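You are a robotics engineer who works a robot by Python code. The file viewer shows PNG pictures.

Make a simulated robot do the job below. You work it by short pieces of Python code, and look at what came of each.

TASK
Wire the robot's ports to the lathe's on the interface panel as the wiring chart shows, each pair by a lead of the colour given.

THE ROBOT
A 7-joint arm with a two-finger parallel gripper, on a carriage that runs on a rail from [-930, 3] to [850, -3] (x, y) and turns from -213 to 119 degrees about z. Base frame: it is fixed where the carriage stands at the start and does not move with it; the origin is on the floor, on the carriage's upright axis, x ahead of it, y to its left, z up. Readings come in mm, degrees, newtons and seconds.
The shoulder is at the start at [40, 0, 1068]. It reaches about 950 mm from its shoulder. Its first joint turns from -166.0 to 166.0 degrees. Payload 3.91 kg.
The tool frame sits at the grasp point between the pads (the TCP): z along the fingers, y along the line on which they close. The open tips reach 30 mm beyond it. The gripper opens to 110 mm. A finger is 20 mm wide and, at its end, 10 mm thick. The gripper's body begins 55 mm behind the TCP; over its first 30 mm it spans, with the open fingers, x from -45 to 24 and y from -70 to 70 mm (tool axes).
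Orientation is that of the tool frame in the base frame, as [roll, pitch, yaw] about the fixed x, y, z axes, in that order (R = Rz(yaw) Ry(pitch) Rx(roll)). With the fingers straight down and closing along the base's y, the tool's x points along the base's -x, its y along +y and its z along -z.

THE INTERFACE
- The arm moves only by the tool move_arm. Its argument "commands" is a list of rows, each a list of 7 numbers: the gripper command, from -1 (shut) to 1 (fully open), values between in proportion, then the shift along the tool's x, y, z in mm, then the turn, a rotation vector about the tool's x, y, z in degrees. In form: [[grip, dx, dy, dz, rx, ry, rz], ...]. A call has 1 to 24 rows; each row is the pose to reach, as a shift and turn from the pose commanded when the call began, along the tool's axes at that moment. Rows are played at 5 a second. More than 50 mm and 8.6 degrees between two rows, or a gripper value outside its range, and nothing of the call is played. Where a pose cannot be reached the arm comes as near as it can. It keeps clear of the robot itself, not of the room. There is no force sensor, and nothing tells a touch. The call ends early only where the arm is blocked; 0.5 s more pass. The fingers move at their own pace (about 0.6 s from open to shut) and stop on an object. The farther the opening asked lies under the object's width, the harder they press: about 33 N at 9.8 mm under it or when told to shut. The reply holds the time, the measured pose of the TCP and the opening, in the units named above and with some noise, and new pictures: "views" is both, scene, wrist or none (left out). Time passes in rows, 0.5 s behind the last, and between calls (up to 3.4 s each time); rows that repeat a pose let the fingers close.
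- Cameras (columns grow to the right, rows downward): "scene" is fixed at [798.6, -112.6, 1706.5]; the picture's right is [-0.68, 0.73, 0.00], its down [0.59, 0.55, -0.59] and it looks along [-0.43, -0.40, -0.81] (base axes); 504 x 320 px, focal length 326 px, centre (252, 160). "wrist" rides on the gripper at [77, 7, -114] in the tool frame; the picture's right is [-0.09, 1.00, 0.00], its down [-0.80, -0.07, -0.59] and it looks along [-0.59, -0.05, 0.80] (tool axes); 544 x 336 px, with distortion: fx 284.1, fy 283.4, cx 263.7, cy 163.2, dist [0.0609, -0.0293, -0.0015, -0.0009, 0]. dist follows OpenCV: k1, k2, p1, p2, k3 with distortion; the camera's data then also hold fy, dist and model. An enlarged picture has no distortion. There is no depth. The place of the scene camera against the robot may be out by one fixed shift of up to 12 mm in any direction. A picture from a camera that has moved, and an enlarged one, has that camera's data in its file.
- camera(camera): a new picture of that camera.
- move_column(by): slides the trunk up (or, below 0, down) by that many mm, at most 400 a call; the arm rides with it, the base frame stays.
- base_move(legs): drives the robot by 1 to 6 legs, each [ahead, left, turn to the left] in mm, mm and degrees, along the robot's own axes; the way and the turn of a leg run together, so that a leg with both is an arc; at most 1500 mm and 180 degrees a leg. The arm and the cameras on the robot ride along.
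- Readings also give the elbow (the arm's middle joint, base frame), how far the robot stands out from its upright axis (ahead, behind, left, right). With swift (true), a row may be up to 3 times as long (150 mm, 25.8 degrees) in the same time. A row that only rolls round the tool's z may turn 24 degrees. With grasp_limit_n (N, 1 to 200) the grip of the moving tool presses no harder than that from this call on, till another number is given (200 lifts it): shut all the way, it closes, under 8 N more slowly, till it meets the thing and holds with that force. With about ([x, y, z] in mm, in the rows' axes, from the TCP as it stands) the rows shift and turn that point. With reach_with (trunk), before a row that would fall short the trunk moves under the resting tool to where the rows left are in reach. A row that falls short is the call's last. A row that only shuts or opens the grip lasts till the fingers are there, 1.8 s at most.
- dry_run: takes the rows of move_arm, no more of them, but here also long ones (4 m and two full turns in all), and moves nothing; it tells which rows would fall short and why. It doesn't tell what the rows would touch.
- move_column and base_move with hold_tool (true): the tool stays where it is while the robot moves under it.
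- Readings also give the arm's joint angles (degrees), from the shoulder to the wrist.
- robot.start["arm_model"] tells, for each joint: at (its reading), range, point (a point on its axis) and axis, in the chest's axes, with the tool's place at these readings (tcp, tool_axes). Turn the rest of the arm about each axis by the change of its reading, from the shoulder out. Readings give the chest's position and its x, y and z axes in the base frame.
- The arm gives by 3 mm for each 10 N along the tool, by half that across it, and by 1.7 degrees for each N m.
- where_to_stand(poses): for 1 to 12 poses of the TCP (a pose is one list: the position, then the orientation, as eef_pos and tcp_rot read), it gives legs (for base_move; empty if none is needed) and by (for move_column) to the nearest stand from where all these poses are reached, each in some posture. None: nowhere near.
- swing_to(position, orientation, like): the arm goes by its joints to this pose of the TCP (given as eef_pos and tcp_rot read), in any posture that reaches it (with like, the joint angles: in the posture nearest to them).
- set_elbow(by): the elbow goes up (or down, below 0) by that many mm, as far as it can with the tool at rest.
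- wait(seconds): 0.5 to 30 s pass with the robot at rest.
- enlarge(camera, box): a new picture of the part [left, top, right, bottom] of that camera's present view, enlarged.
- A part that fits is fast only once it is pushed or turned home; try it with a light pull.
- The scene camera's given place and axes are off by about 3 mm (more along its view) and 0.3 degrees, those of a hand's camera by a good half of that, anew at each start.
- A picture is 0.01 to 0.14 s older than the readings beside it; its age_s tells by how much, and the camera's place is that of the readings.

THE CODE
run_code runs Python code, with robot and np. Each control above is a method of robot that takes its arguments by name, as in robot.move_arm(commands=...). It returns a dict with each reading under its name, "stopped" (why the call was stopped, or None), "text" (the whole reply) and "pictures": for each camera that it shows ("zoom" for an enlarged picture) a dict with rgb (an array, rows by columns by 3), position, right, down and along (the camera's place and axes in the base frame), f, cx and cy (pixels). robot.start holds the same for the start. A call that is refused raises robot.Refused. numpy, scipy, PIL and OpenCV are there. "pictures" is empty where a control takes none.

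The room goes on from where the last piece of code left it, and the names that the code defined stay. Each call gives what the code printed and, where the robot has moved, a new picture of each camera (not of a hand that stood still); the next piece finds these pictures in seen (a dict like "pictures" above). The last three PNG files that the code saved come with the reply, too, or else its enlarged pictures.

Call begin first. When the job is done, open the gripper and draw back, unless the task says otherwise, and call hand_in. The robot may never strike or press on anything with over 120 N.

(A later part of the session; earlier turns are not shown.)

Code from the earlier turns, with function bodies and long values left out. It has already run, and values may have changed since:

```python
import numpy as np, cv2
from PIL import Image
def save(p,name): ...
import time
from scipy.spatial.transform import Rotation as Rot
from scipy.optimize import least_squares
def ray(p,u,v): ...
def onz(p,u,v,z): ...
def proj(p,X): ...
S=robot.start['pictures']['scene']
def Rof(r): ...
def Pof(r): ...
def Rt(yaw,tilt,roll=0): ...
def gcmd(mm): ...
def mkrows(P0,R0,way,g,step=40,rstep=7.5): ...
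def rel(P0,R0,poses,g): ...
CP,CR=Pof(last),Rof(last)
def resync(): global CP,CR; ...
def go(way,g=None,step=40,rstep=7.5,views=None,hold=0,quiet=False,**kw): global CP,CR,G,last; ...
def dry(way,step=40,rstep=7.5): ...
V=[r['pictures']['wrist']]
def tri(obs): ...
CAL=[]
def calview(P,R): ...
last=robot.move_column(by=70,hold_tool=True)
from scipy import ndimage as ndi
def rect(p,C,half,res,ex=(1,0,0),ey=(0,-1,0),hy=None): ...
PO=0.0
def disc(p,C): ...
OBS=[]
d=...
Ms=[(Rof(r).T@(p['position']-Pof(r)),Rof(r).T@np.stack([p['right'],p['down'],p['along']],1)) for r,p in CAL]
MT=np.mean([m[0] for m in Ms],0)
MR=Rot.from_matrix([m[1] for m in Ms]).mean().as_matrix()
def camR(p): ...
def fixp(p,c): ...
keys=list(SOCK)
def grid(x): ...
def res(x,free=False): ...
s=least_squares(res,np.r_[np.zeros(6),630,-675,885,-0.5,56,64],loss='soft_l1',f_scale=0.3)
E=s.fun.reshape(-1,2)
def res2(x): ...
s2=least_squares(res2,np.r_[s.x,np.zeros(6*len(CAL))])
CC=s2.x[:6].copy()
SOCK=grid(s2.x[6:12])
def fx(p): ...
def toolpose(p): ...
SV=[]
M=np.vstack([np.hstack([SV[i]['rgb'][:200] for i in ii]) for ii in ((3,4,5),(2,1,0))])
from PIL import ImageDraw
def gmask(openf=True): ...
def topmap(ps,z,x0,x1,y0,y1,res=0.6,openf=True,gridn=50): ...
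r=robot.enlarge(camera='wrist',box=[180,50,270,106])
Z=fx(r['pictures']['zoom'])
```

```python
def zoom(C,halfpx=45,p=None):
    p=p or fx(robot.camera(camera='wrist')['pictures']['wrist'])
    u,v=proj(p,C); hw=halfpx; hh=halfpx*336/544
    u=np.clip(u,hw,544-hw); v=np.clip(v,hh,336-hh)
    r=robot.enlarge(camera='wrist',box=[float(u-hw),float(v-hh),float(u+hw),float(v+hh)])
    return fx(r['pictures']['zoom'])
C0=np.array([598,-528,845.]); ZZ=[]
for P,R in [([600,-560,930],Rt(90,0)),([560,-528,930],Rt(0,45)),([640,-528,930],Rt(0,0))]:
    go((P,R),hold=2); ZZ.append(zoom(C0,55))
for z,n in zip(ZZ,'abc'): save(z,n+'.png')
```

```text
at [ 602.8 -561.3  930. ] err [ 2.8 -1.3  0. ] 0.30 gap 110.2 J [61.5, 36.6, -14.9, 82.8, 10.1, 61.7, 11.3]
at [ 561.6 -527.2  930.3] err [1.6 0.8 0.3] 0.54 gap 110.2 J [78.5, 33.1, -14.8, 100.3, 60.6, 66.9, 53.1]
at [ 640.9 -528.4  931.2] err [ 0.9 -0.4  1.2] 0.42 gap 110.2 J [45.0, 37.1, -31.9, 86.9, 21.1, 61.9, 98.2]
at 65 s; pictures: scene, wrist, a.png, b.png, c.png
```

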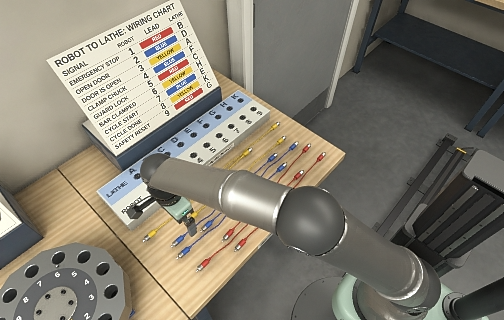

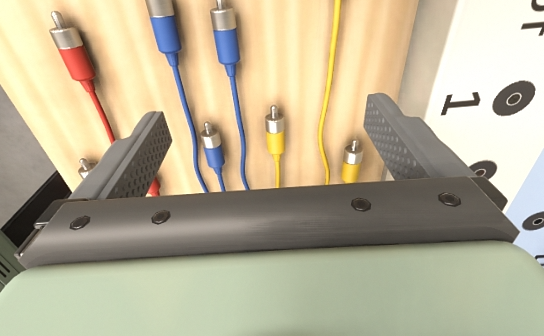

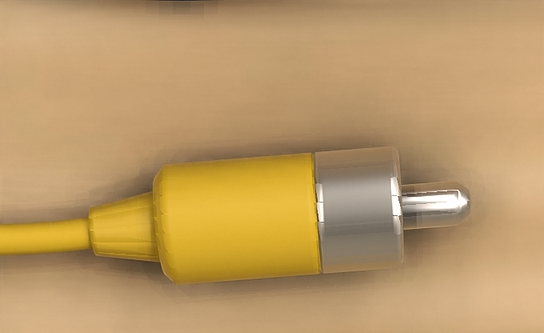

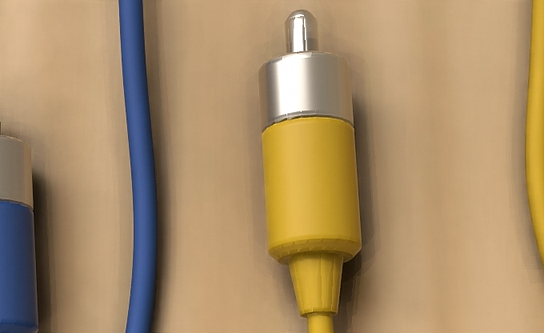

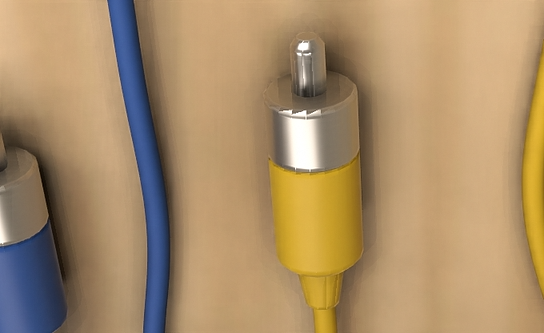

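```python
T1,e=tri([(ZZ[0],451,204),(ZZ[1],301,25),(ZZ[2],307.5,49)]); print(T1,e)
T2,e=tri([(ZZ[0],92,232),(ZZ[1],320,312),(ZZ[2],324,302)]); print(T2,e)
zc=(T1[2]+T2[2])/2
for n,(u,v) in dict(tip=(471,203),front=(401,207),joint=(317,213),back=(158,224),boot=(91,231),e1=(312,153),e2=(320,274),p1=(430,184),p2=(432,227),c1=(40,221),c2=(40,253)).items(): print(n,onz(ZZ[0],u,v,zc))
# bench height from its far features: the seam and edge
print([z['position'] for z in ZZ])
```

```text
[ 620.44 -534.92  848.43] [[-4.1, 1.3], [2.4, -2.2], [-3.4, -1.4]]
[ 572.81 -534.25  849.11] [[-4.7, 3.7], [1.9, -2.1], [-3.8, -2.2]]
tip [ 623.56 -534.85  848.77]
front [ 614.39 -534.52  848.77]
joint [ 603.34 -534.27  848.77]
back [ 582.3  -533.75  848.77]
boot [ 573.33 -533.83  848.77]
e1 [ 603.37 -526.9   848.77]
e2 [ 603.04 -542.1   848.77]
p1 [ 618.31 -532.02  848.77]
p2 [ 618.34 -537.4   848.77]
c1 [ 566.87 -531.97  848.77]
c2 [ 566.03 -535.99  848.77]
[array([ 607.27, -485.55, 1045.  ]), array([ 531.75, -533.86, 1064.18]), array([ 715.05, -534.86, 1046.29])]
at 65 s; pictures: none, as the robot has not moved
```

```python
def intool(p):  # p: corrected or zoom picture -> the same picture with the camera in tool axes
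    q=dict(p); q['position']=MT+MR@CC[:3]; R2=MR@Rot.from_rotvec(np.radians(CC[3:6])).as_matrix(); q['right'],q['down'],q['along']=R2.T; return q
p=robot.camera(camera='wrist')['pictures']['wrist']; q=intool(p); print(q['position'])
for X in ([10,-55,30],[-10,-55,30],[10,55,30],[-10,55,30],[10,-65,30],[10,65,30]): print(X,proj(q,X))
def zbox(b): return robot.enlarge(camera='wrist',box=[float(x) for x in b])['pictures']['zoom']
def draw(p,pts,col=(255,0,255),lines=False,im=None):
    im=Image.fromarray(p['rgb'] if im is None else im); d=ImageDraw.Draw(im); uv=np.atleast_2d(proj(p,pts))
    if lines: d.line([tuple(x) for x in uv],fill=col)
    else:
        for u,v in uv: d.line([u-4,v,u+4,v],fill=col); d.line([u,v-4,u,v+4],fill=col)
    return np.array(im)
z1=intool(zbox([95,95,215,169])); z2=intool(zbox([340,80,460,154]))
pts=[[x,y,z] for x in (10,-10) for y in (-55,55) for z in (30,20,10,0)]
save(np.hstack([draw(z1,pts),draw(z2,pts)]),'a.png')
r=go((CP,CR),g=gcmd(26),hold=3,views='both')
z3=intool(zbox([190,80,350,179])); g=last['finger_gap']/2
save(draw(z3,[[x,y,z] for x in (10,-10) for y in (-g,g) for z in (30,20,10,0)]),'b.png')
```

```text
[  75.19    5.35 -115.23]
[10, -55, 30] [164.08 109.61]
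[-10, -55, 30] [174.16 140.39]
[10, 55, 30] [366.12  93.28]
[-10, 55, 30] [361.45 126.29]
[10, -65, 30] [146.11 110.89]
[10, 65, 30] [385.48  91.54]
at [ 641.4 -527.5  931.4] err [1.4 0.5 1.4] 0.42 gap 26.1 J [44.9, 37.0, -31.9, 87.0, 21.1, 61.8, 98.3]
at 66 s; pictures: scene, wrist, a.png, b.png
```

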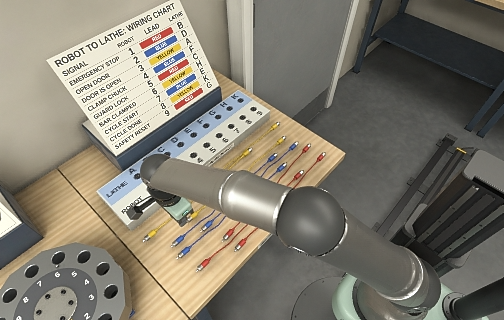

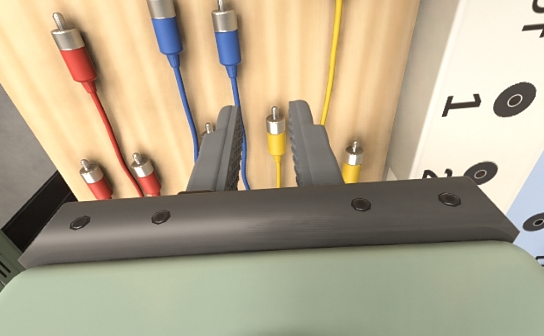

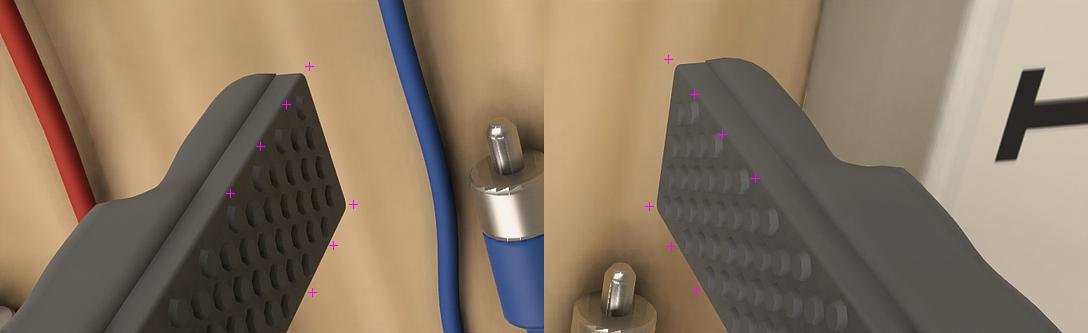

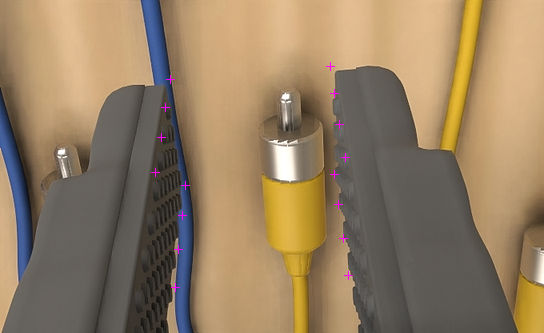

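```python
from scipy.optimize import minimize
ZT=840.6; ZA=ZT+7.5
def cmask(rgb,col):
    h=cv2.cvtColor(cv2.GaussianBlur(rgb,(0,0),0.8),cv2.COLOR_RGB2HSV).astype(float); H,Sa,Va=h[...,0]*2,h[...,1]/255,h[...,2]/255
    if col=='y': return (H>40)&(H<65)&(Sa>0.56)&(Va>0.2)
    if col=='b': return (H>205)&(H<240)&(Sa>0.42)&(Va>0.15)
    if col=='r': return ((H<14)|(H>345))&(Sa>0.5)&(Va>0.15)
PROF=dict(pin=[(0,0.6),(0.7,1.8),(2.3,2.5),(9,2.5)],sleeve=[(9,7.5),(20,7.5)],body=[(20,7.5),(39.5,7.5),(41,6.0)],boot=[(41,4.2),(50,2.9)])
TH=np.linspace(0,2*np.pi,40,endpoint=False)
def circ(T,a,s,r):
    e=np.cross(a,[0.3,0.5,0.81]); e/=np.linalg.norm(e); f=np.cross(a,e)
    return T-a*s+r*(np.outer(np.cos(TH),e)+np.outer(np.sin(TH),f))
def hulls(p,T,a):
    return {k:cv2.convexHull(proj(p,np.vstack([circ(T,a,s,r) for s,r in v])).astype(np.float32))[:,0] for k,v in PROF.items()}
def rmask(p,T,a):
    m=np.zeros(p['rgb'].shape[:2],np.uint8); H=hulls(p,T,a)
    front=(p['position']-(T-a*20))@a>0
    for k in (['boot','body','sleeve','pin'] if front else ['pin','sleeve','body','boot']):
        cv2.fillConvexPoly(m,np.round(H[k]*16).astype(np.int32),255 if k in('body','boot') else 0,cv2.LINE_AA,4)
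    return m/255.
def over(p,T,a,im=None,col=(255,0,255)):
    im=(p['rgb'] if im is None else im).copy()
    for k,h in hulls(p,T,a).items(): cv2.polylines(im,[np.round(h*16).astype(np.int32)],True,col,1,cv2.LINE_AA,4)
    return im
def hd(yaw,pitch=0): 
    y,q=np.radians([yaw,pitch]); return np.array([np.cos(y)*np.cos(q),np.sin(y)*np.cos(q),np.sin(q)])
def fitplug(ps,col,C,yaw,z=None,free=False):
    # C: centre of the coloured body (s=30)
    z=ZA if z is None else z
    ms=[cmask(p['rgb'],col).astype(float) for p in ps]; Ws=[cv2.GaussianBlur(2*m-1,(0,0),1.5) for m in ms]
    def pose(x):
        a=hd(x[2],x[4] if free else 0); return np.array([x[0],x[1],x[3] if free else z])+30*a,a
    def cost(x):
        T,a=pose(x); return -sum((rmask(p,T,a)*W).sum()/(p['f']/np.linalg.norm(T-p['position']))**2 for p,W in zip(ps,Ws))
    # seed from the blob nearest to C
    p=ps[0]; sc=p['f']/np.linalg.norm(np.r_[C[:2],z]-p['position']); dt=ndi.distance_transform_edt(ms[0])>4.8*sc
    lab,k=ndi.label(dt); cs=[onz(p,*ndi.center_of_mass(lab==i+1)[::-1],z) for i in range(k)]
    if not cs: raise RuntimeError('no plug seen')
    c=min(cs,key=lambda c:np.linalg.norm(c[:2]-C[:2]))
    y0=min(yaw+np.arange(-60,61,10.),key=lambda y:cost([c[0],c[1],y,z,0]))
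    x=np.array([c[0],c[1],y0]+([z,0] if free else []))
    for sc_ in (1,0.4):
        s=minimize(cost,x,method='Nelder-Mead',options=dict(initial_simplex=np.vstack([x,x+sc_*np.diag([1.5,1.5,5,2,4][:len(x)])]),xatol=0.03,fatol=0.02)); x=s.x
    T,a=pose(x); rm=rmask(p,T,a)
    return T-30*a,x[2],(x[4] if free else 0),(rm*ms[0]).sum()/rm.sum()
t=time.time(); c,yw,pt,sc=fitplug(ZZ,'y',np.array([593,-534]),0,free=True); print(c,yw,pt,sc,time.time()-t)
save(np.hstack([over(z,c+30*hd(yw,pt),hd(yw,pt)) for z in ZZ]),'a.png')
def grasp_pose(c,yaw,th,clr=1.3,s=30,zt=None):
    t=np.radians(th); zt=ZT if zt is None else zt
    ca=-10*np.cos(t)+30*np.sin(t); cu=-10*np.sin(t)-30*np.cos(t)
    h=c[2]-zt-clr; mid=ca+(h/np.tan(t)-h*np.tan(t))/2
    P=c+hd(yaw)*(30-s-mid); P[2]=zt+clr-cu
    return P,Rt(yaw,th)
Pg,Rg=grasp_pose(c,yw,55); print(Pg)
r=go([([600,-530,950],Rt(0,30)),(Pg+[0,0,35],Rg)],g=gcmd(25),hold=2,views='both')
```

```text
[ 592.03 -534.28  846.98] -2.3853666368899615 -16.04181833255716 0.8857764908713143 2.0691006183624268
[ 575.05 -533.57  867.3 ]
at [ 576.9 -535.7  902.4] err [ 1.85 -2.13  0.1 ] 0.73 gap 25.0 J [83.4, 37.7, -9.4, 102.0, 71.3, 67.4, 44.7]
at 68 s; pictures: scene, wrist, a.png
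```

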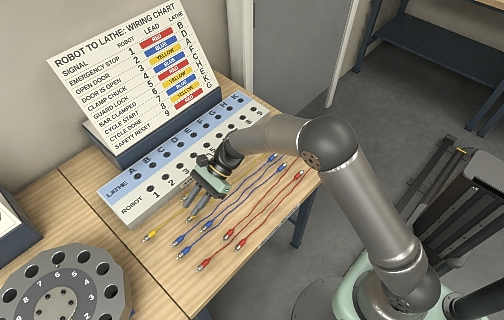

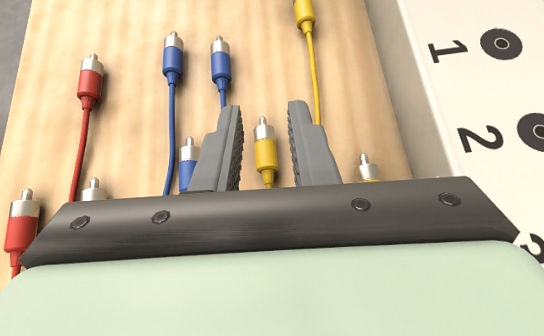

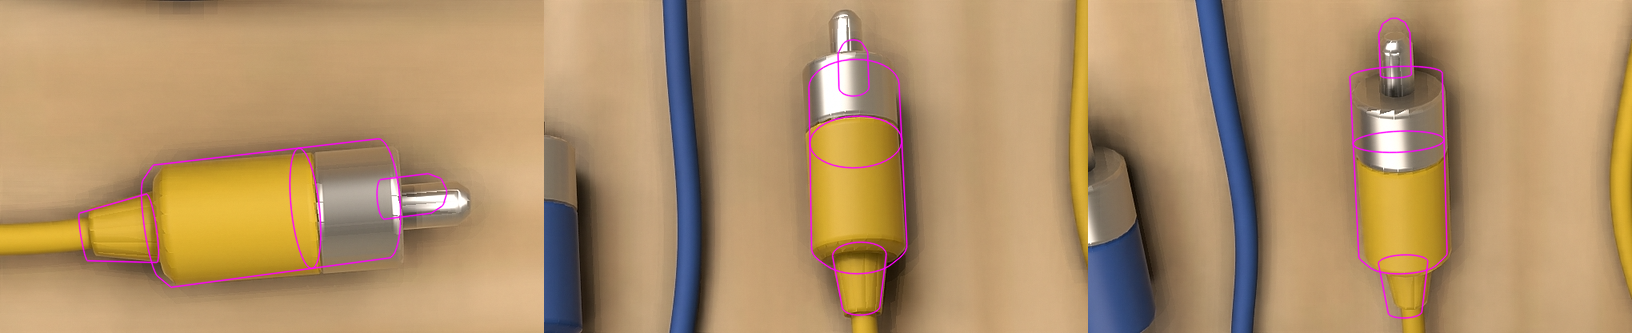

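```python
z=zoom(c,60)
c,yw,pt,sc=fitplug([z],'y',np.array([593,-534]),0); print(c,yw,pt,sc)
top=np.hstack([over(q,c+30*hd(yw,pt),hd(yw,pt)) for q in ZZ[:2]+[z]])
bot=np.hstack([np.repeat(cmask(q['rgb'],'y')[...,None]*255,3,2).astype(np.uint8) for q in ZZ[:2]+[z]])
save(np.vstack([top,bot]),'a.png')
for q in ZZ[:2]+[z]:
    u,v=proj(q,c).astype(int); h=cv2.cvtColor(q['rgb'],cv2.COLOR_RGB2HSV); print(h[v,u],h[20,20],h[-20,-100])
```

```text
[ 591.82 -533.48  848.1 ] -0.8617212857475715 0 0.8236749382514301
[ 22 186 233] [ 17  92 205] [ 17  95 211]
[ 21 173 217] [ 16  86 220] [ 17 106 192]
[ 21 163 199] [ 16  90 202] [20 36 85]
at 68 s; pictures: a.png
```

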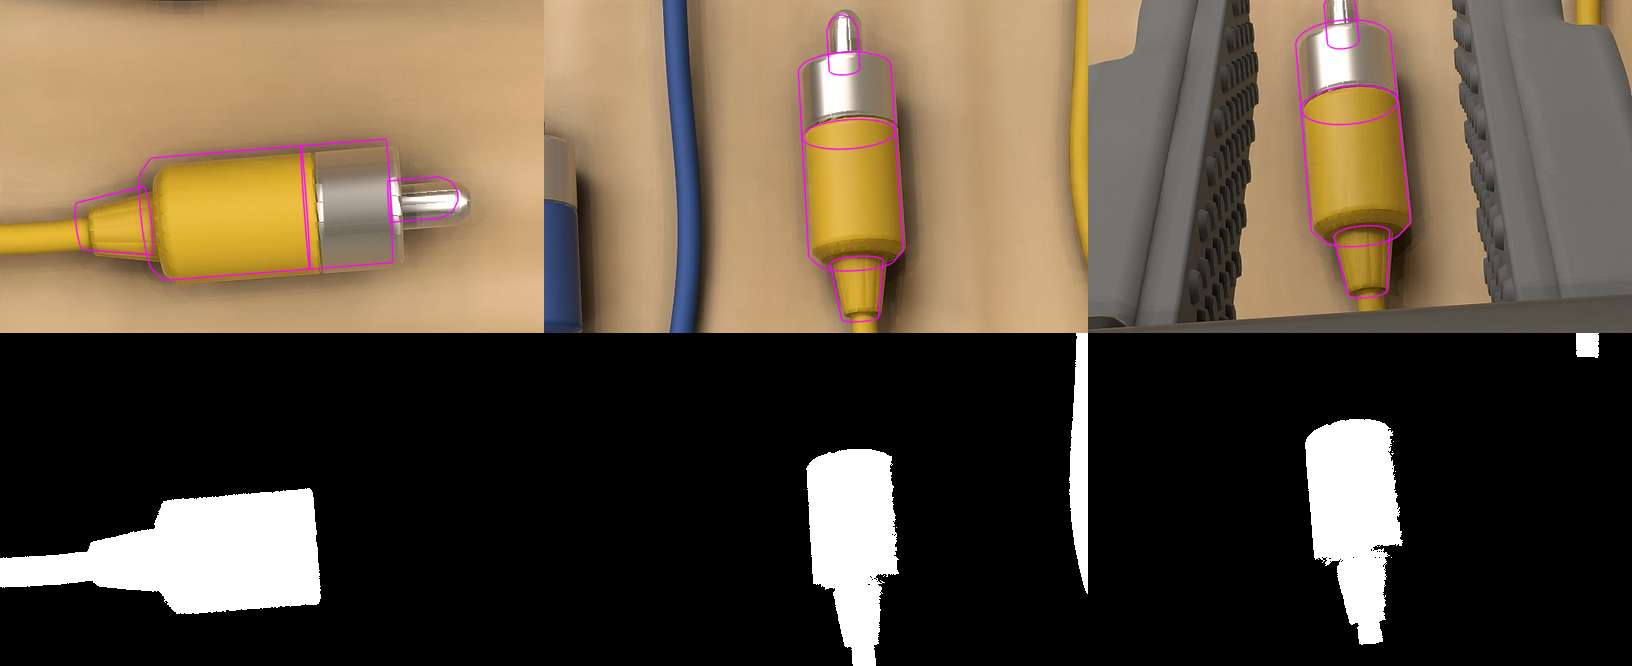

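```python
def cmask(rgb,col):
    h=cv2.cvtColor(cv2.GaussianBlur(rgb,(0,0),0.8),cv2.COLOR_RGB2HSV_FULL).astype(float); H,Sa,Va=h[...,0]*360/256,h[...,1]/255,h[...,2]/255
    if col=='y': return (H>36)&(H<65)&(Sa>0.57)&(Va>0.2)
    if col=='b': return (H>205)&(H<240)&(Sa>0.42)&(Va>0.15)
    if col=='r': return ((H<14)|(H>345))&(Sa>0.5)&(Va>0.15)
def rmask(p,T,a):
    h,w=p['rgb'].shape[:2]; m=np.zeros((h,w),np.uint8); H=hulls(p,T,a)
    front=(p['position']-(T-a*20))@a>0
    for k in (['boot','body','sleeve','pin'] if front else ['pin','sleeve','body','boot']):
        cv2.fillConvexPoly(m,np.round(H[k]*16).astype(np.int32),255 if k in('body','boot') else 0,cv2.LINE_8,4)
    return m/255.
def snap(): return robot.camera(camera='wrist')['pictures']['wrist']
def tp(): return toolpose(snap())
def corr(Pt,Rt_,est=None):
    Pe,Re=est or tp()
    return CP+(np.array(Pt,float)-Pe), Rt_@Re.T@CR
c,yw,pt,sc=fitplug([z],'y',c,0); print(c,yw,sc)
Pg,Rg=grasp_pose(c,yw,55)
P1,R1=corr(Pg,Rg)
go((P1+[0,0,8],R1),step=15,hold=1)
z=zoom(c,60); c2,yw2,pt,sc=fitplug([z],'y',c,0); print(c2,yw2,sc,tp()[0]-Pg)
a=over(z,c2+30*hd(yw2),hd(yw2))
Pg,Rg=grasp_pose(c2,yw2,55)
go(corr(Pg,Rg),step=5,hold=1); print(tp()[0]-Pg)
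b=zoom(c,60)['rgb']
go((CP,CR),g=-1,hold=2)
d=zoom(c,60)['rgb']
save(np.hstack([a,b,d]),'a.png')
r=go((CP+[0,0,40],CR),step=15,views='both')
```

```text
[ 591.73 -533.8   848.1 ] -0.94846420428199 0.9728819365151861
at [ 576.7 -532.1  874.2] err [ 2.44  0.18 -0.42] 0.42 gap 25.0 J [83.7, 41.0, -9.0, 101.3, 70.8, 67.6, 41.9]
Traceback (most recent call last):
  File "code20", line 22, in <module>
    z=zoom(c,60); c2,yw2,pt,sc=fitplug([z],'y',c,0); print(c2,yw2,sc,tp()[0]-Pg)
                               ~~~~~~~^^^^^^^^^^^^^
  File "code18", line 39, in fitplug
    if not cs: raise RuntimeError('no plug seen')
               ^^^^^^^^^^^^^^^^^^^^^^^^^^^^^^^^^^
RuntimeError: no plug seen
at 69 s; pictures: scene, wrist, 089_zoom.png
```

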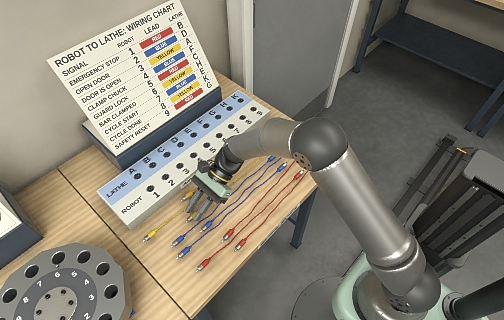

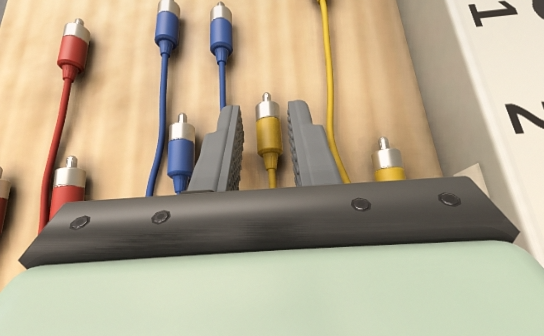

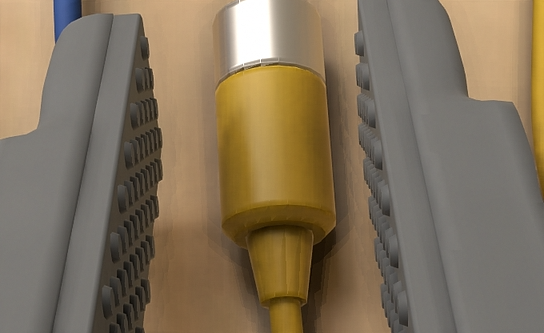

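```python
h=cv2.cvtColor(z['rgb'],cv2.COLOR_RGB2HSV_FULL); print(h[150,205:345:10].T)
def cmask(rgb,col):
    h=cv2.cvtColor(cv2.GaussianBlur(rgb,(0,0),0.8),cv2.COLOR_RGB2HSV_FULL).astype(float); H,Sa,Va=h[...,0]*360/256,h[...,1]/255,h[...,2]/255
    if col=='y': m=(H>36)&(H<65)&((Sa>0.57)|((H>39)&(Sa>0.42)))&(Va>0.15)
    if col=='b': m=(H>205)&(H<245)&(Sa>0.36)&(Va>0.12)
    if col=='r': m=((H<14)|(H>345))&(Sa>0.4)&(Va>0.12)
    return cv2.morphologyEx(m.astype(np.uint8),cv2.MORPH_CLOSE,cv2.getStructuringElement(cv2.MORPH_ELLIPSE,(7,7)))>0
save(np.hstack([z['rgb'],np.repeat(cmask(z['rgb'],'y')[...,None]*255,3,2).astype(np.uint8)]),'b.png')
z=zoom(c+6*hd(yw),75); c2,yw2,pt,sc=fitplug([z],'y',c,0); print(c2,yw2,sc,tp()[0]-Pg)
a=over(z,c2+30*hd(yw2),hd(yw2))
Pg,Rg=grasp_pose(c2,yw2,55)
go(corr(Pg,Rg),step=5,hold=1); print(tp()[0]-Pg)
b=zoom(c+6*hd(yw),75)['rgb']
go((CP,CR),g=-1,hold=2)
d=zoom(c+6*hd(yw),75)['rgb']
save(np.hstack([a,b,d]),'a.png')
r=go((CP+[0,0,40],CR),step=15,views='both')
```

```text
[[ 22  21  28  29  30  29  29  29  29  29  29  28  26  22]
 [ 95  92 191 197 184 135 136 155 178 194 199 196 181  98]
 [143 133 123 136 154 177 180 170 158 147 133 108 107  81]]
[ 592.76 -534.04  848.1 ] -0.7622937330989905 0.944451739986868 [1.09 1.03 7.14]
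at [ 575.7 -535.4  867.2] err [ 1.49 -1.78 -0.28] 0.17 gap 25.0 J [83.9, 42.1, -9.0, 100.4, 70.7, 67.8, 41.3]
[-1.73 -1.12 -0.11]
at [ 575.8 -535.2  867.3] err [ 1.59 -1.58 -0.18] 0.24 gap 13.5 J [83.9, 42.1, -9.0, 100.5, 70.7, 67.8, 41.3]
at [ 575.6 -534.7  908.2] err [ 1.39 -1.08  0.72] 0.24 gap 13.5 J [83.2, 37.9, -9.8, 100.1, 68.7, 69.7, 45.8]
at 72 s; pictures: scene, wrist, b.png, a.png
```

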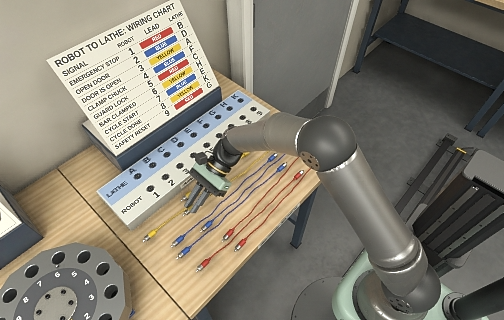

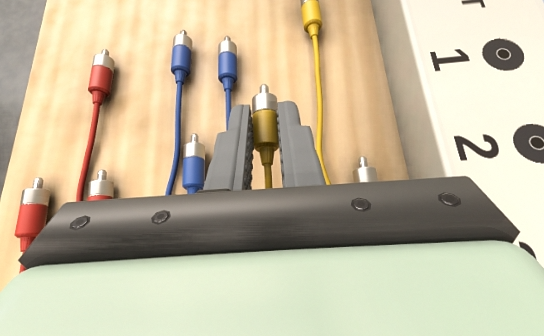

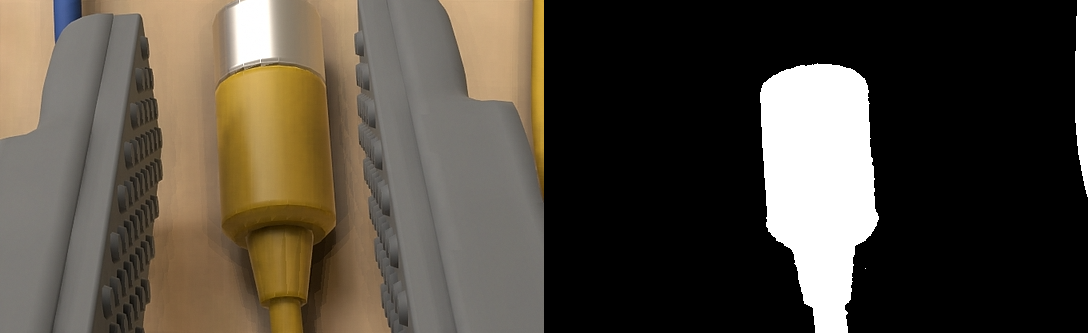

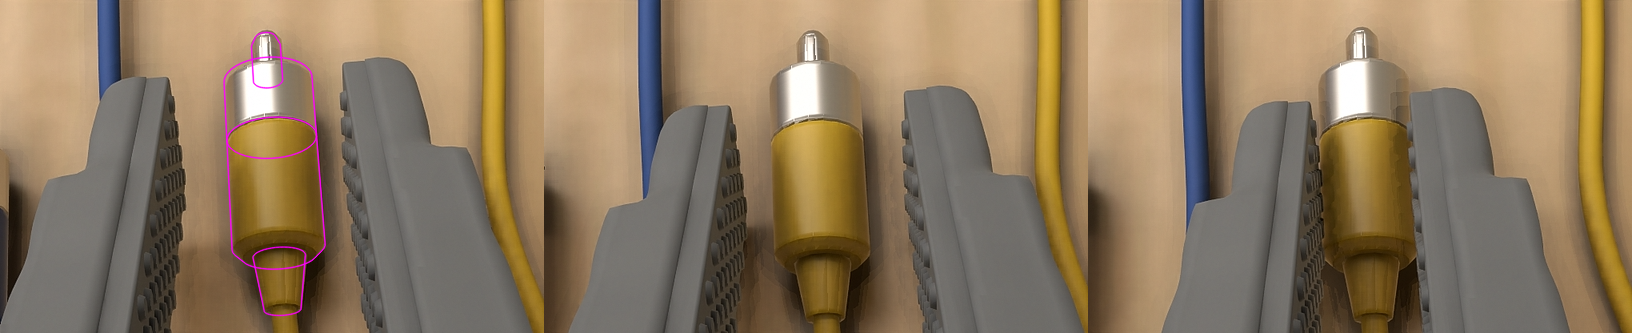

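```python
def handzoom():
    return intool(zbox([190,66,340,66+150*336/544+0.0])) 
def handzoom():
    return intool(zbox([185,70,345,170]))
def ax_t(al): return np.array([np.cos(np.radians(al)),0,np.sin(np.radians(al))])
def fithand(z,col,x0,fixal=False):
    m=cmask(z['rgb'],col).astype(float); W=cv2.GaussianBlur(2*m-1,(0,0),1.0)
    def pose(x): a=ax_t(x0[3] if fixal else x[3]); return np.array(x[:3])+30*a,a
    def cost(x): return -(rmask(z,*pose(x))*W).sum()
    x=np.array(x0,float)
    for s_ in (1,0.5,0.3):
        s=minimize(cost,x,method='Nelder-Mead',options=dict(initial_simplex=np.vstack([x,x+s_*np.diag([2,1,2,4])]),xatol=0.02,fatol=0.5)); x=s.x
    T,a=pose(x); rm=rmask(z,T,a)
    return x,T,a,(rm*m).sum()/rm.sum()
x0=np.r_[Rg.T@(c2-Pg),55]; print(x0)
z=handzoom(); x,T,a,sc=fithand(z,'y',x0); print(x,T,sc); i1=over(z,T,a)
x,T,a,sc=fithand(z,'y',x0,True); print(x,T,sc)
go([([560,-545,950],Rt(0,45)),([520,-570,960],Rt(45,0)),([518,-600,950],Rt(90,-35))],step=25,rstep=5,hold=2,views='both')
z=handzoom(); x,T,a,sc=fithand(z,'y',x0); print(x,T,sc)
save(np.hstack([i1,over(z,T,a),z['rgb']]),'a.png')
def szoom(C,hw=70):
    u,v=proj(S,C); hh=hw*320/504; u=np.clip(u,hw,504-hw); v=np.clip(v,hh,320-hh)
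    return robot.enlarge(camera='scene',box=[float(u-hw),float(v-hh),float(u+hw),float(v+hh)])['pictures']['zoom']
save(szoom([480,-600,900],90),'b.png')
```

```text
[-6.22 -0.   24.6  55.  ]
[-8.46 -0.47 30.63 51.33] [10.29 -0.47 54.05] 0.9316400361772686
[-7.92 -0.42 29.53 48.04] [ 9.28 -0.42 54.11] 0.9267765267317873
at [ 519.8 -600.3  950. ] err [ 1.8 -0.3  0. ] 0.46 gap 13.5 J [63.3, 25.1, -17.8, 105.6, 1.4, 15.8, 11.5]
[-7.6  -0.27 28.55 52.29] [10.75 -0.27 52.29] 0.7416250367322951
at 78 s; pictures: scene, wrist, a.png, b.png
```

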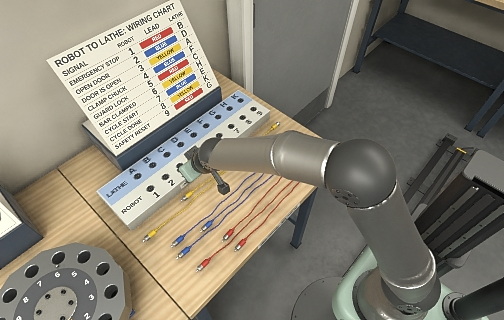

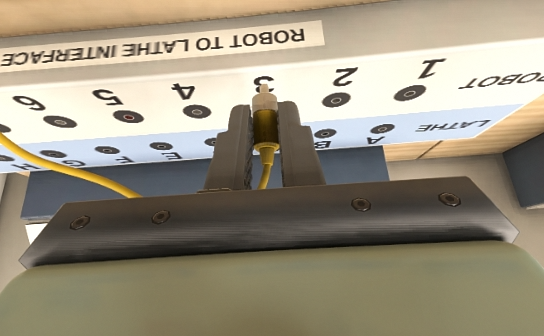

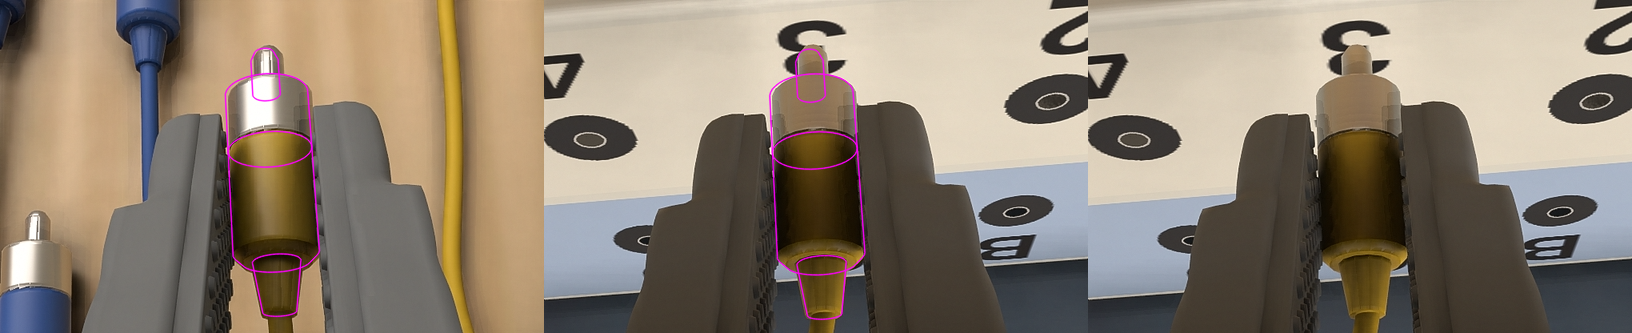

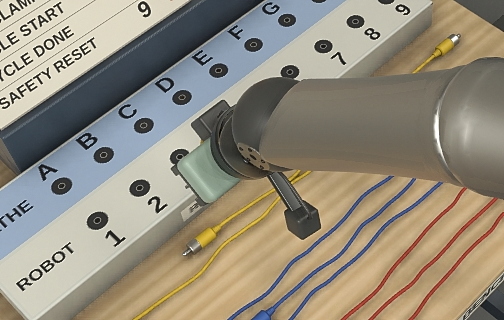

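```python
def fithand2(z,col,upv,h,al0=17.):
    # plug axis lies at height h (along upv, tool axes) and square to upv
    a=np.array([-upv[2],0,upv[0]]); a/=np.linalg.norm(a); e=np.array([upv[0],0,upv[2]]); e/=np.linalg.norm(e)
    m=cmask(z['rgb'],col).astype(float); W=cv2.GaussianBlur(2*m-1,(0,0),1.0)
    f=lambda x: e*h+a*(x[0]+30)+np.array([0,x[1],0])
    x=np.array([al0,0.])
    for s_ in (2,0.5):
        s=minimize(lambda x:-(rmask(z,f(x),a)*W).sum(),x,method='Nelder-Mead',options=dict(initial_simplex=np.vstack([x,x+s_*np.diag([1,.5])]),xatol=0.02,fatol=0.5)); x=s.x
    rm=rmask(z,f(x),a)
    return f(x),a,(rm*m).sum()/rm.sum(),x
z=handzoom(); HT,HA,sc,x=fithand2(z,'y',Rg.T@[0,0,1],ZA-(Pg[2]-0.11)); print(HT,HA,sc,x); i1=over(z,HT,HA)
def pnp(p,verbose=True,skip=()):
    # refine the camera pose of a raw wrist picture by the visible socket discs
    p=fx(p); obs=[]
    for k,C in SOCK.items():
        if k in skip or (C-p['position'])@p['along']<30: continue
        u,v=proj(p,C)
        if not(15<u<529 and 10<v<178): continue
        d=disc(p,C)
        if d and abs(d[1].mean()-22.1)<0.9: obs.append((k,C,proj(p,d[0])))
    if not obs: 
        print('no discs'); return p,np.zeros(6)
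    f=lambda x: np.concatenate([(proj(fixp(p,x),C)-uv)/0.15 for k,C,uv in obs]+[x/[.7,.7,.7,.08,.08,.08]])
    s=least_squares(f,np.zeros(6),loss='soft_l1',f_scale=2)
    if verbose: print('pnp',''.join(o[0] for o in obs),s.x,'rms %.2f'%(np.sqrt(np.mean(s.fun[:-6]**2))*.15))
    return fixp(p,s.x),s.x
CT=MT+MR@CC[:3]; CRm=MR@Rot.from_rotvec(np.radians(CC[3:6])).as_matrix()
def tool_from(p):
    R=camR(p)@CRm.T; return p['position']-R@CT,R
def ins_pose(k,hgt,yaw=90,off=(0,0)):
    al=np.degrees(np.arctan2(HA[2],HA[0])); R=Rt(yaw,al-90)
    return SOCK[k]+[off[0],off[1],hgt]-R@HT,R
def tipnow(verbose=True):
    p,x=pnp(snap(),verbose); P,R=tool_from(p); return P,R,P+R@HT,R@HA,x
P,R=ins_pose('3',20); print(P)
go([(P+[0,0,12],R),(P,R)],step=20,hold=2)
Pe,Re,T,A,x=tipnow(); print(T-SOCK['3'],A)
go(corr(*ins_pose('3',4),(Pe,Re)),step=8,hold=2)
Pe,Re,T,A,x=tipnow(); print(T-SOCK['3'],A)
z=fixp(fx(zbox([215,45,315,107])),x)
save(np.hstack([i1,draw(z,[SOCK['3'],T,[T[0],T[1],885]])]),'a.png')
```

```text
[11.49 -0.17 49.69] [0.57 0.   0.82] 0.6899894625922023 [17.29 -0.17]
[ 517.9  -656.2   952.35]
at [ 518.6 -656.7  952.4] err [ 0.7  -0.5   0.05] 0.27 gap 13.5 J [67.9, 31.9, -14.9, 93.5, 3.6, 20.9, 8.7]
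pnp 1A2B34D5EF [-0.29  0.24  0.45 -0.05 -0.   -0.09] rms 0.07
[ 1.13 -1.12 20.74] [ 0. -0. -1.]
at [ 518.3 -657.4  935.7] err [ 1.49 -2.22  0.05] 0.54 gap 13.5 J [68.9, 33.0, -13.9, 94.4, 4.0, 18.7, 7.8]
pnp 1A2B34D5EF [-0.37 -0.97  0.31 -0.08  0.04  0.01] rms 0.13
[ 0.03 -0.92  3.46] [ 0. -0. -1.]
at 81 s; pictures: scene, wrist, a.png
```

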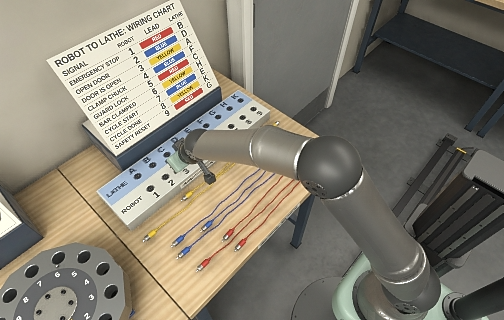

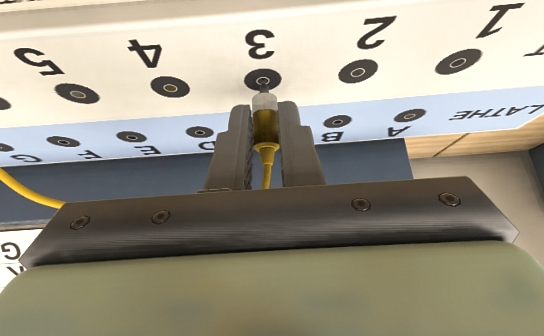

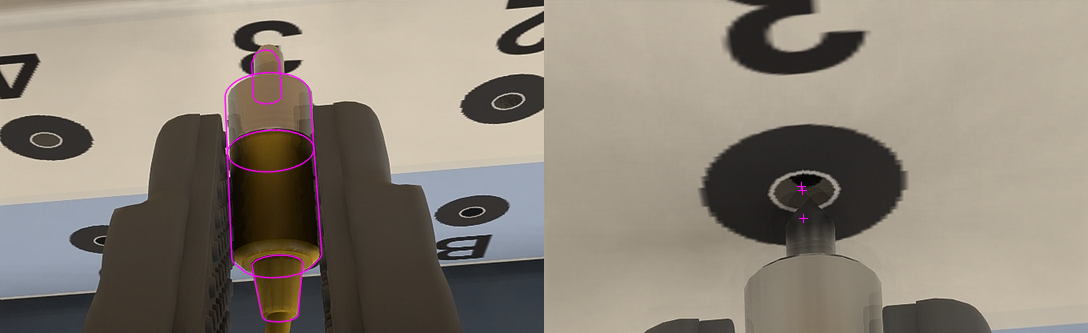

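```python
ims=[]
go(corr(*ins_pose('3',2),(Pe,Re)),step=8,hold=2)
for i in range(3):
    Pe,Re,T,A,x=tipnow(); print(T-SOCK['3'],A)
    z=fixp(fx(zbox([215,55,315,117])),x); ims.append(draw(z,[SOCK['3'],T]))
    if i<2: go((CP+[0,0,-3.2],CR),step=1.5,hold=2)
save(np.hstack(ims),'a.png')
```

```text
at [ 519.3 -655.8  934.9] err [ 2.33 -1.5   0.7 ] 0.34 gap 13.5 J [68.4, 33.1, -14.3, 94.4, 3.8, 19.1, 8.0]
pnp 1A2B34D5EF [-1.36 -0.57  0.7   0.02 -0.01  0.05] rms 0.09
[-0.    0.65  2.41] [-0.    0.01 -1.  ]
at [ 518.5 -657.1  932.1] err [ 1.53 -2.8   1.1 ] 0.45 gap 13.5 J [68.4, 33.2, -14.3, 94.9, 3.8, 18.1, 8.0]
pnp 1A2B4D5EF [-0.59  0.4   0.09  0.01  0.05  0.07] rms 0.06
[-0.25  0.25  0.03] [-0. -0. -1.]
at [ 518.4 -655.7  930.2] err [ 1.43 -1.4   2.4 ] 0.66 gap 13.5 J [68.7, 33.3, -14.0, 95.0, 4.0, 17.8, 7.8]
pnp 1A2B4D5EF [-0.65 -0.91  0.58  0.02 -0.03  0.  ] rms 0.08
[-0.26  0.16 -1.68] [ 0. -0. -1.]
at 84 s; pictures: scene, wrist, a.png
```

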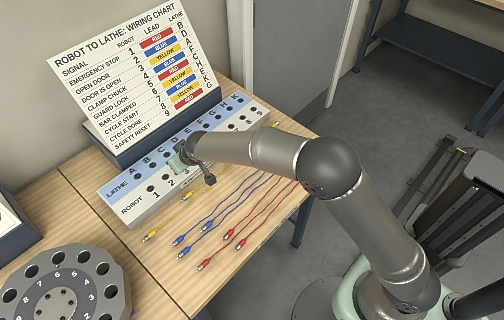

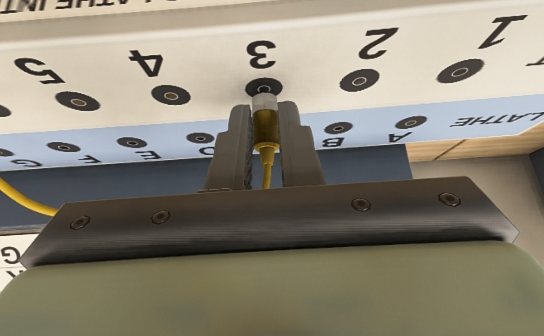

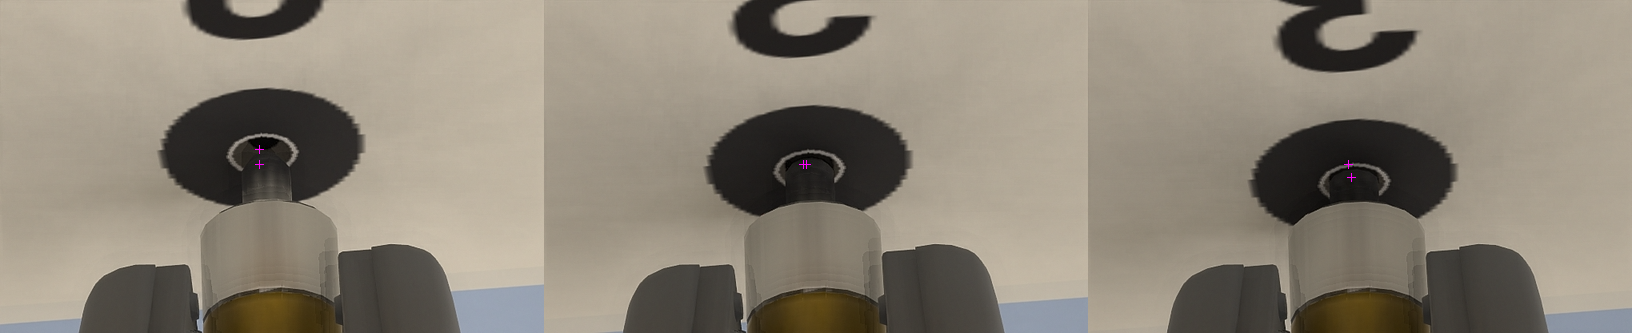

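```python
ims=[]
for i in range(3):
    go((CP+[0,0,-3.0],CR),step=1.5,hold=2)
    Pe,Re,T,A,x=tipnow(); print(T-SOCK['3'],A)
    z=fixp(fx(zbox([200,65,330,145])),x); ims.append(draw(z,[SOCK['3'],T]))
save(np.hstack(ims),'a.png')
```

```text
at [ 517.7 -655.4  929.4] err [ 0.73 -1.1   4.6 ] 0.92 gap 13.5 J [68.4, 33.4, -14.3, 95.4, 3.8, 17.0, 7.9]
pnp 1A2B45EF [ 0.73 -0.87  0.58 -0.04  0.07  0.03] rms 0.10
[-0.25  0.22 -3.22] [-0.   -0.01 -1.  ]
at [ 517.9 -655.1  928.5] err [ 0.93 -0.8   6.7 ] 0.90 gap 13.5 J [68.3, 33.5, -14.3, 95.5, 3.8, 16.7, 8.0]
pnp 1A2B45EF [-0.86  0.63  1.13 -0.04  0.02  0.07] rms 0.10
[-0.21  0.18 -4.08] [-0.   -0.01 -1.  ]
at [ 518.2 -654.6  923. ] err [ 1.23 -0.3   4.2 ] 0.80 gap 13.5 J [68.4, 33.8, -14.2, 95.6, 3.9, 16.3, 8.0]
pnp 1A2B45EF [-1.02  0.95  0.92 -0.03  0.04  0.14] rms 0.08
[-0.18  0.12 -8.23] [-0.   -0.01 -1.  ]
at 87 s; pictures: scene, wrist, a.png
```

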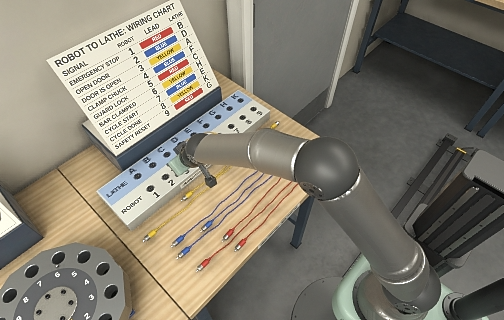

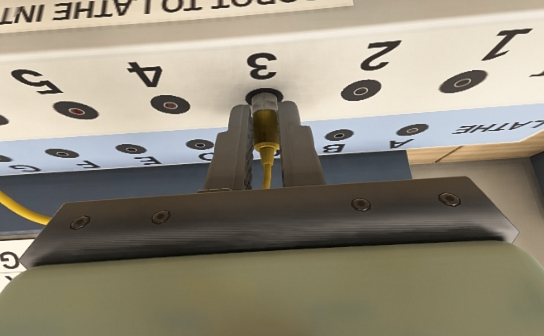

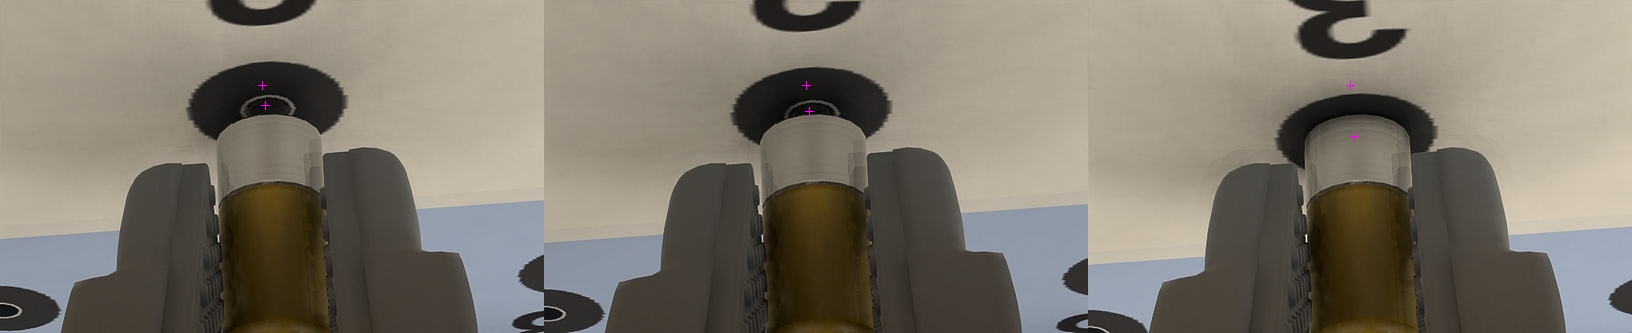

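```python
def cmdtip(k): return CP+CR@HT-SOCK[k]
ims=[]
for dz in (-2.5,6.0,2.5):
    go((CP+[0,0,dz],CR),step=1.5,hold=2,quiet=True)
    Pe,Re,T,A,x=tipnow(False); print('cmd',cmdtip('3'),'tip',T-SOCK['3'],A)
    z=fixp(fx(zbox([200,65,330,145])),x); ims.append(draw(z,[SOCK['3'],T]))
save(np.hstack(ims),'a.png')
```

```text
cmd [ -1.17   2.03 -16.1 ] tip [-0.14  0.07 -8.45] [-0.   -0.02 -1.  ]
cmd [ -1.17   2.03 -10.1 ] tip [-0.13  0.18 -8.46] [-0.   -0.01 -1.  ]
cmd [-1.17  2.03 -7.6 ] tip [-0.14  0.2  -8.44] [-0. -0. -1.]
at 90 s; pictures: scene, wrist, a.png
```

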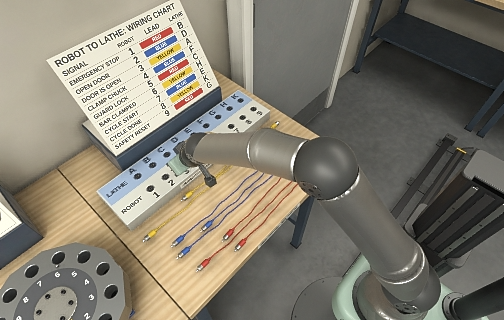

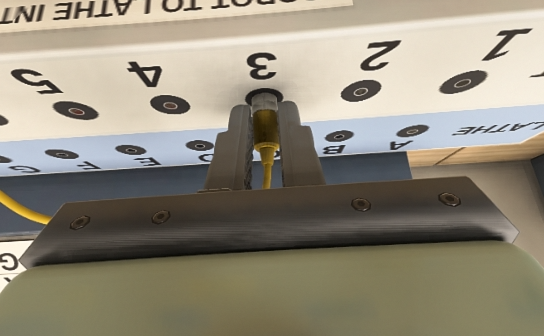

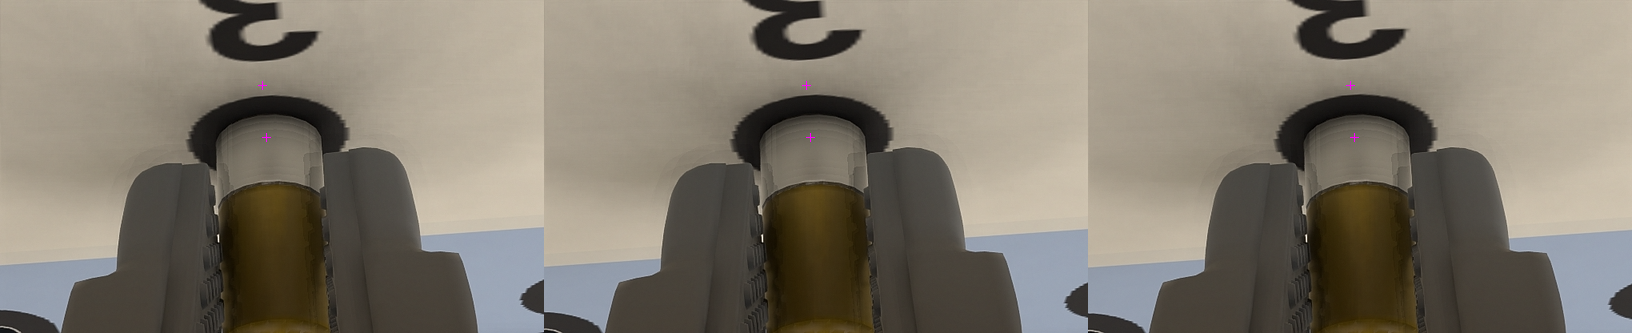

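```python
go((CP+[0,0,-1],CR),hold=1,quiet=True)
go((CP,CR),g=gcmd(27),hold=2,quiet=True)
go([(CP-CR[:,2]*25,CR),(CP-CR[:,2]*60+[0,40,0],CR)],step=12,hold=1,views='wrist'); save(last['pictures']['wrist'],'a.png')
go(([300,-430,1040],Rt(90,-10)),hold=2,views='both')
save(szoom([440,-620,880],90),'b.png')
```

```text
at [ 520.3 -581.   972.5] err [ 3.13 -0.97 -0.55] 0.25 gap 27.5 J [59.9, 21.1, -20.8, 107.9, 0.0, 18.1, 12.0]
at [ 303.1 -428.6 1040.5] err [3.1 1.4 0.5] 0.49 gap 27.5 J [82.8, 4.9, -24.7, 111.2, 6.2, 54.9, -20.4]
at 96 s; pictures: scene, wrist, a.png, b.png
```

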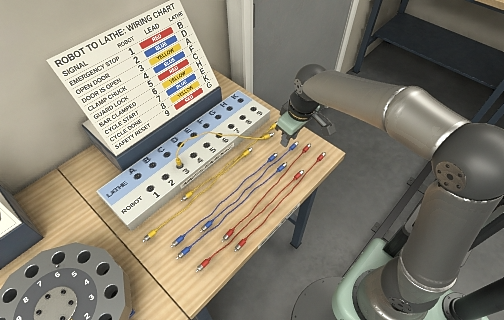

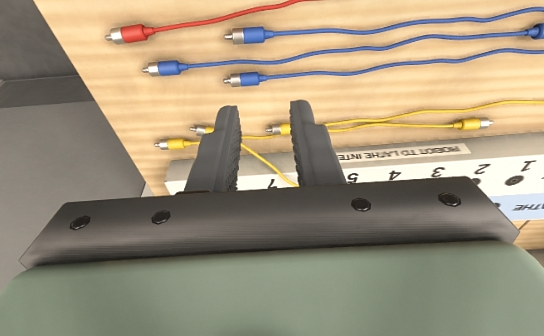

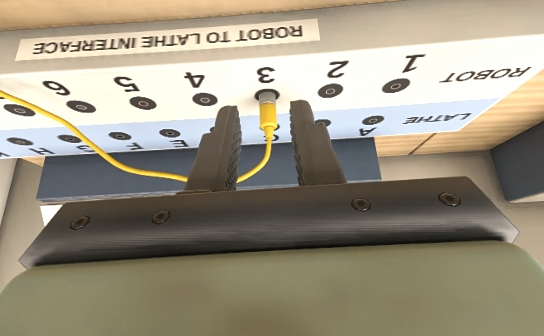

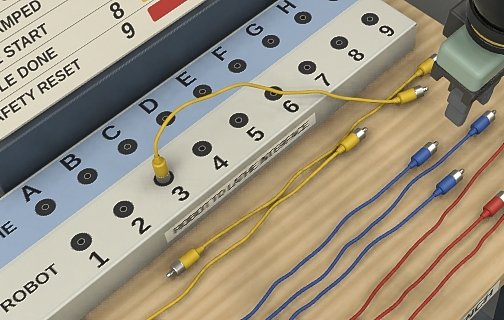

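```python
Vc=[fx(v) for v in V]
for n,o in {'panel FR(-x,front)':[(Vc[1],6,28),(Vc[3],125,19)],'panel back -x':[(Vc[1],80,158),(Vc[3],173,159)]}.items(): print(n,*tri(o))
print('panel corners',onz(Vc[3],125,19,885),onz(Vc[3],173,159,885),onz(Vc[2],497,0,885),onz(Vc[2],452,149,885))
print('scene',[onz(S,u,v,885) for u,v in [(96,194),(127,222),(270,110),(239,90)]])
print('base front top corner +x',tri([(S,119.5,157),(Vc[2],386,177)]),tri([(S,220,87.5),(Vc[3],228,190)]))
for z in (900,910,920,930): print(z,onz(S,119.5,157,z),onz(S,220,87.5,z))
for y in (-900,-950,-1000):
    o,d=ray(S,46,56); print(o+d*(y-o[1])/d[1],end=' '); o,d=ray(S,190,0); print(o+d*(y-o[1])/d[1])
go(([210,-580,1000],Rt(120,20)),g=1,hold=2,views='both')
p=fx(last['pictures']['wrist']); save(topmap([p],ZA,100,400,-660,-450,0.45),'a.png')
```

```text
panel FR(-x,front) [ 145.26 -625.35  879.61] [[0.1, 0.1], [-0.0, -0.1]]
panel back -x [ 146.57 -781.98  883.84] [[0.0, 0.2], [-0.0, -0.2]]
panel corners [ 147.63 -624.68  885.  ] [ 147.02 -781.42  885.  ] [ 734.44 -639.52  885.  ] [ 743.64 -796.62  885.  ]
scene [array([ 755.36, -770.88,  885.  ]), array([ 745.27, -630.06,  885.  ]), array([ 154.45, -624.43,  885.  ]), array([ 154.47, -776.71,  885.  ])]
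base front top corner +x (array([ 644.71, -782.87,  944.75]), [[0.1, 0.1], [0.1, 0.2]]) (array([ 213.62, -813.69,  913.29]), [[-0.1, -0.1], [-0.0, -0.3]])
900 [ 635.65 -822.55  900.  ] [ 203.96 -825.02  900.  ]
910 [ 637.67 -813.74  910.  ] [ 211.34 -816.19  910.  ]
920 [ 639.69 -804.94  920.  ] [ 218.71 -807.35  920.  ]
930 [ 641.71 -796.14  930.  ] [ 226.08 -798.52  930.  ]
[ 653.65 -900.   1238.89] [ 222.21 -900.   1205.23]
[ 644.45 -950.   1209.2 ] [ 185.61 -950.   1173.4 ]
[  635.24 -1000.    1179.51] [  149.01 -1000.    1141.57]
at [ 209.5 -579.9  999.9] err [-0.5  0.1 -0.1] 0.34 gap 109.7 J [95.6, 47.5, -19.6, 54.6, -0.9, 92.3, -51.1]
at 98 s; pictures: scene, wrist, a.png
```

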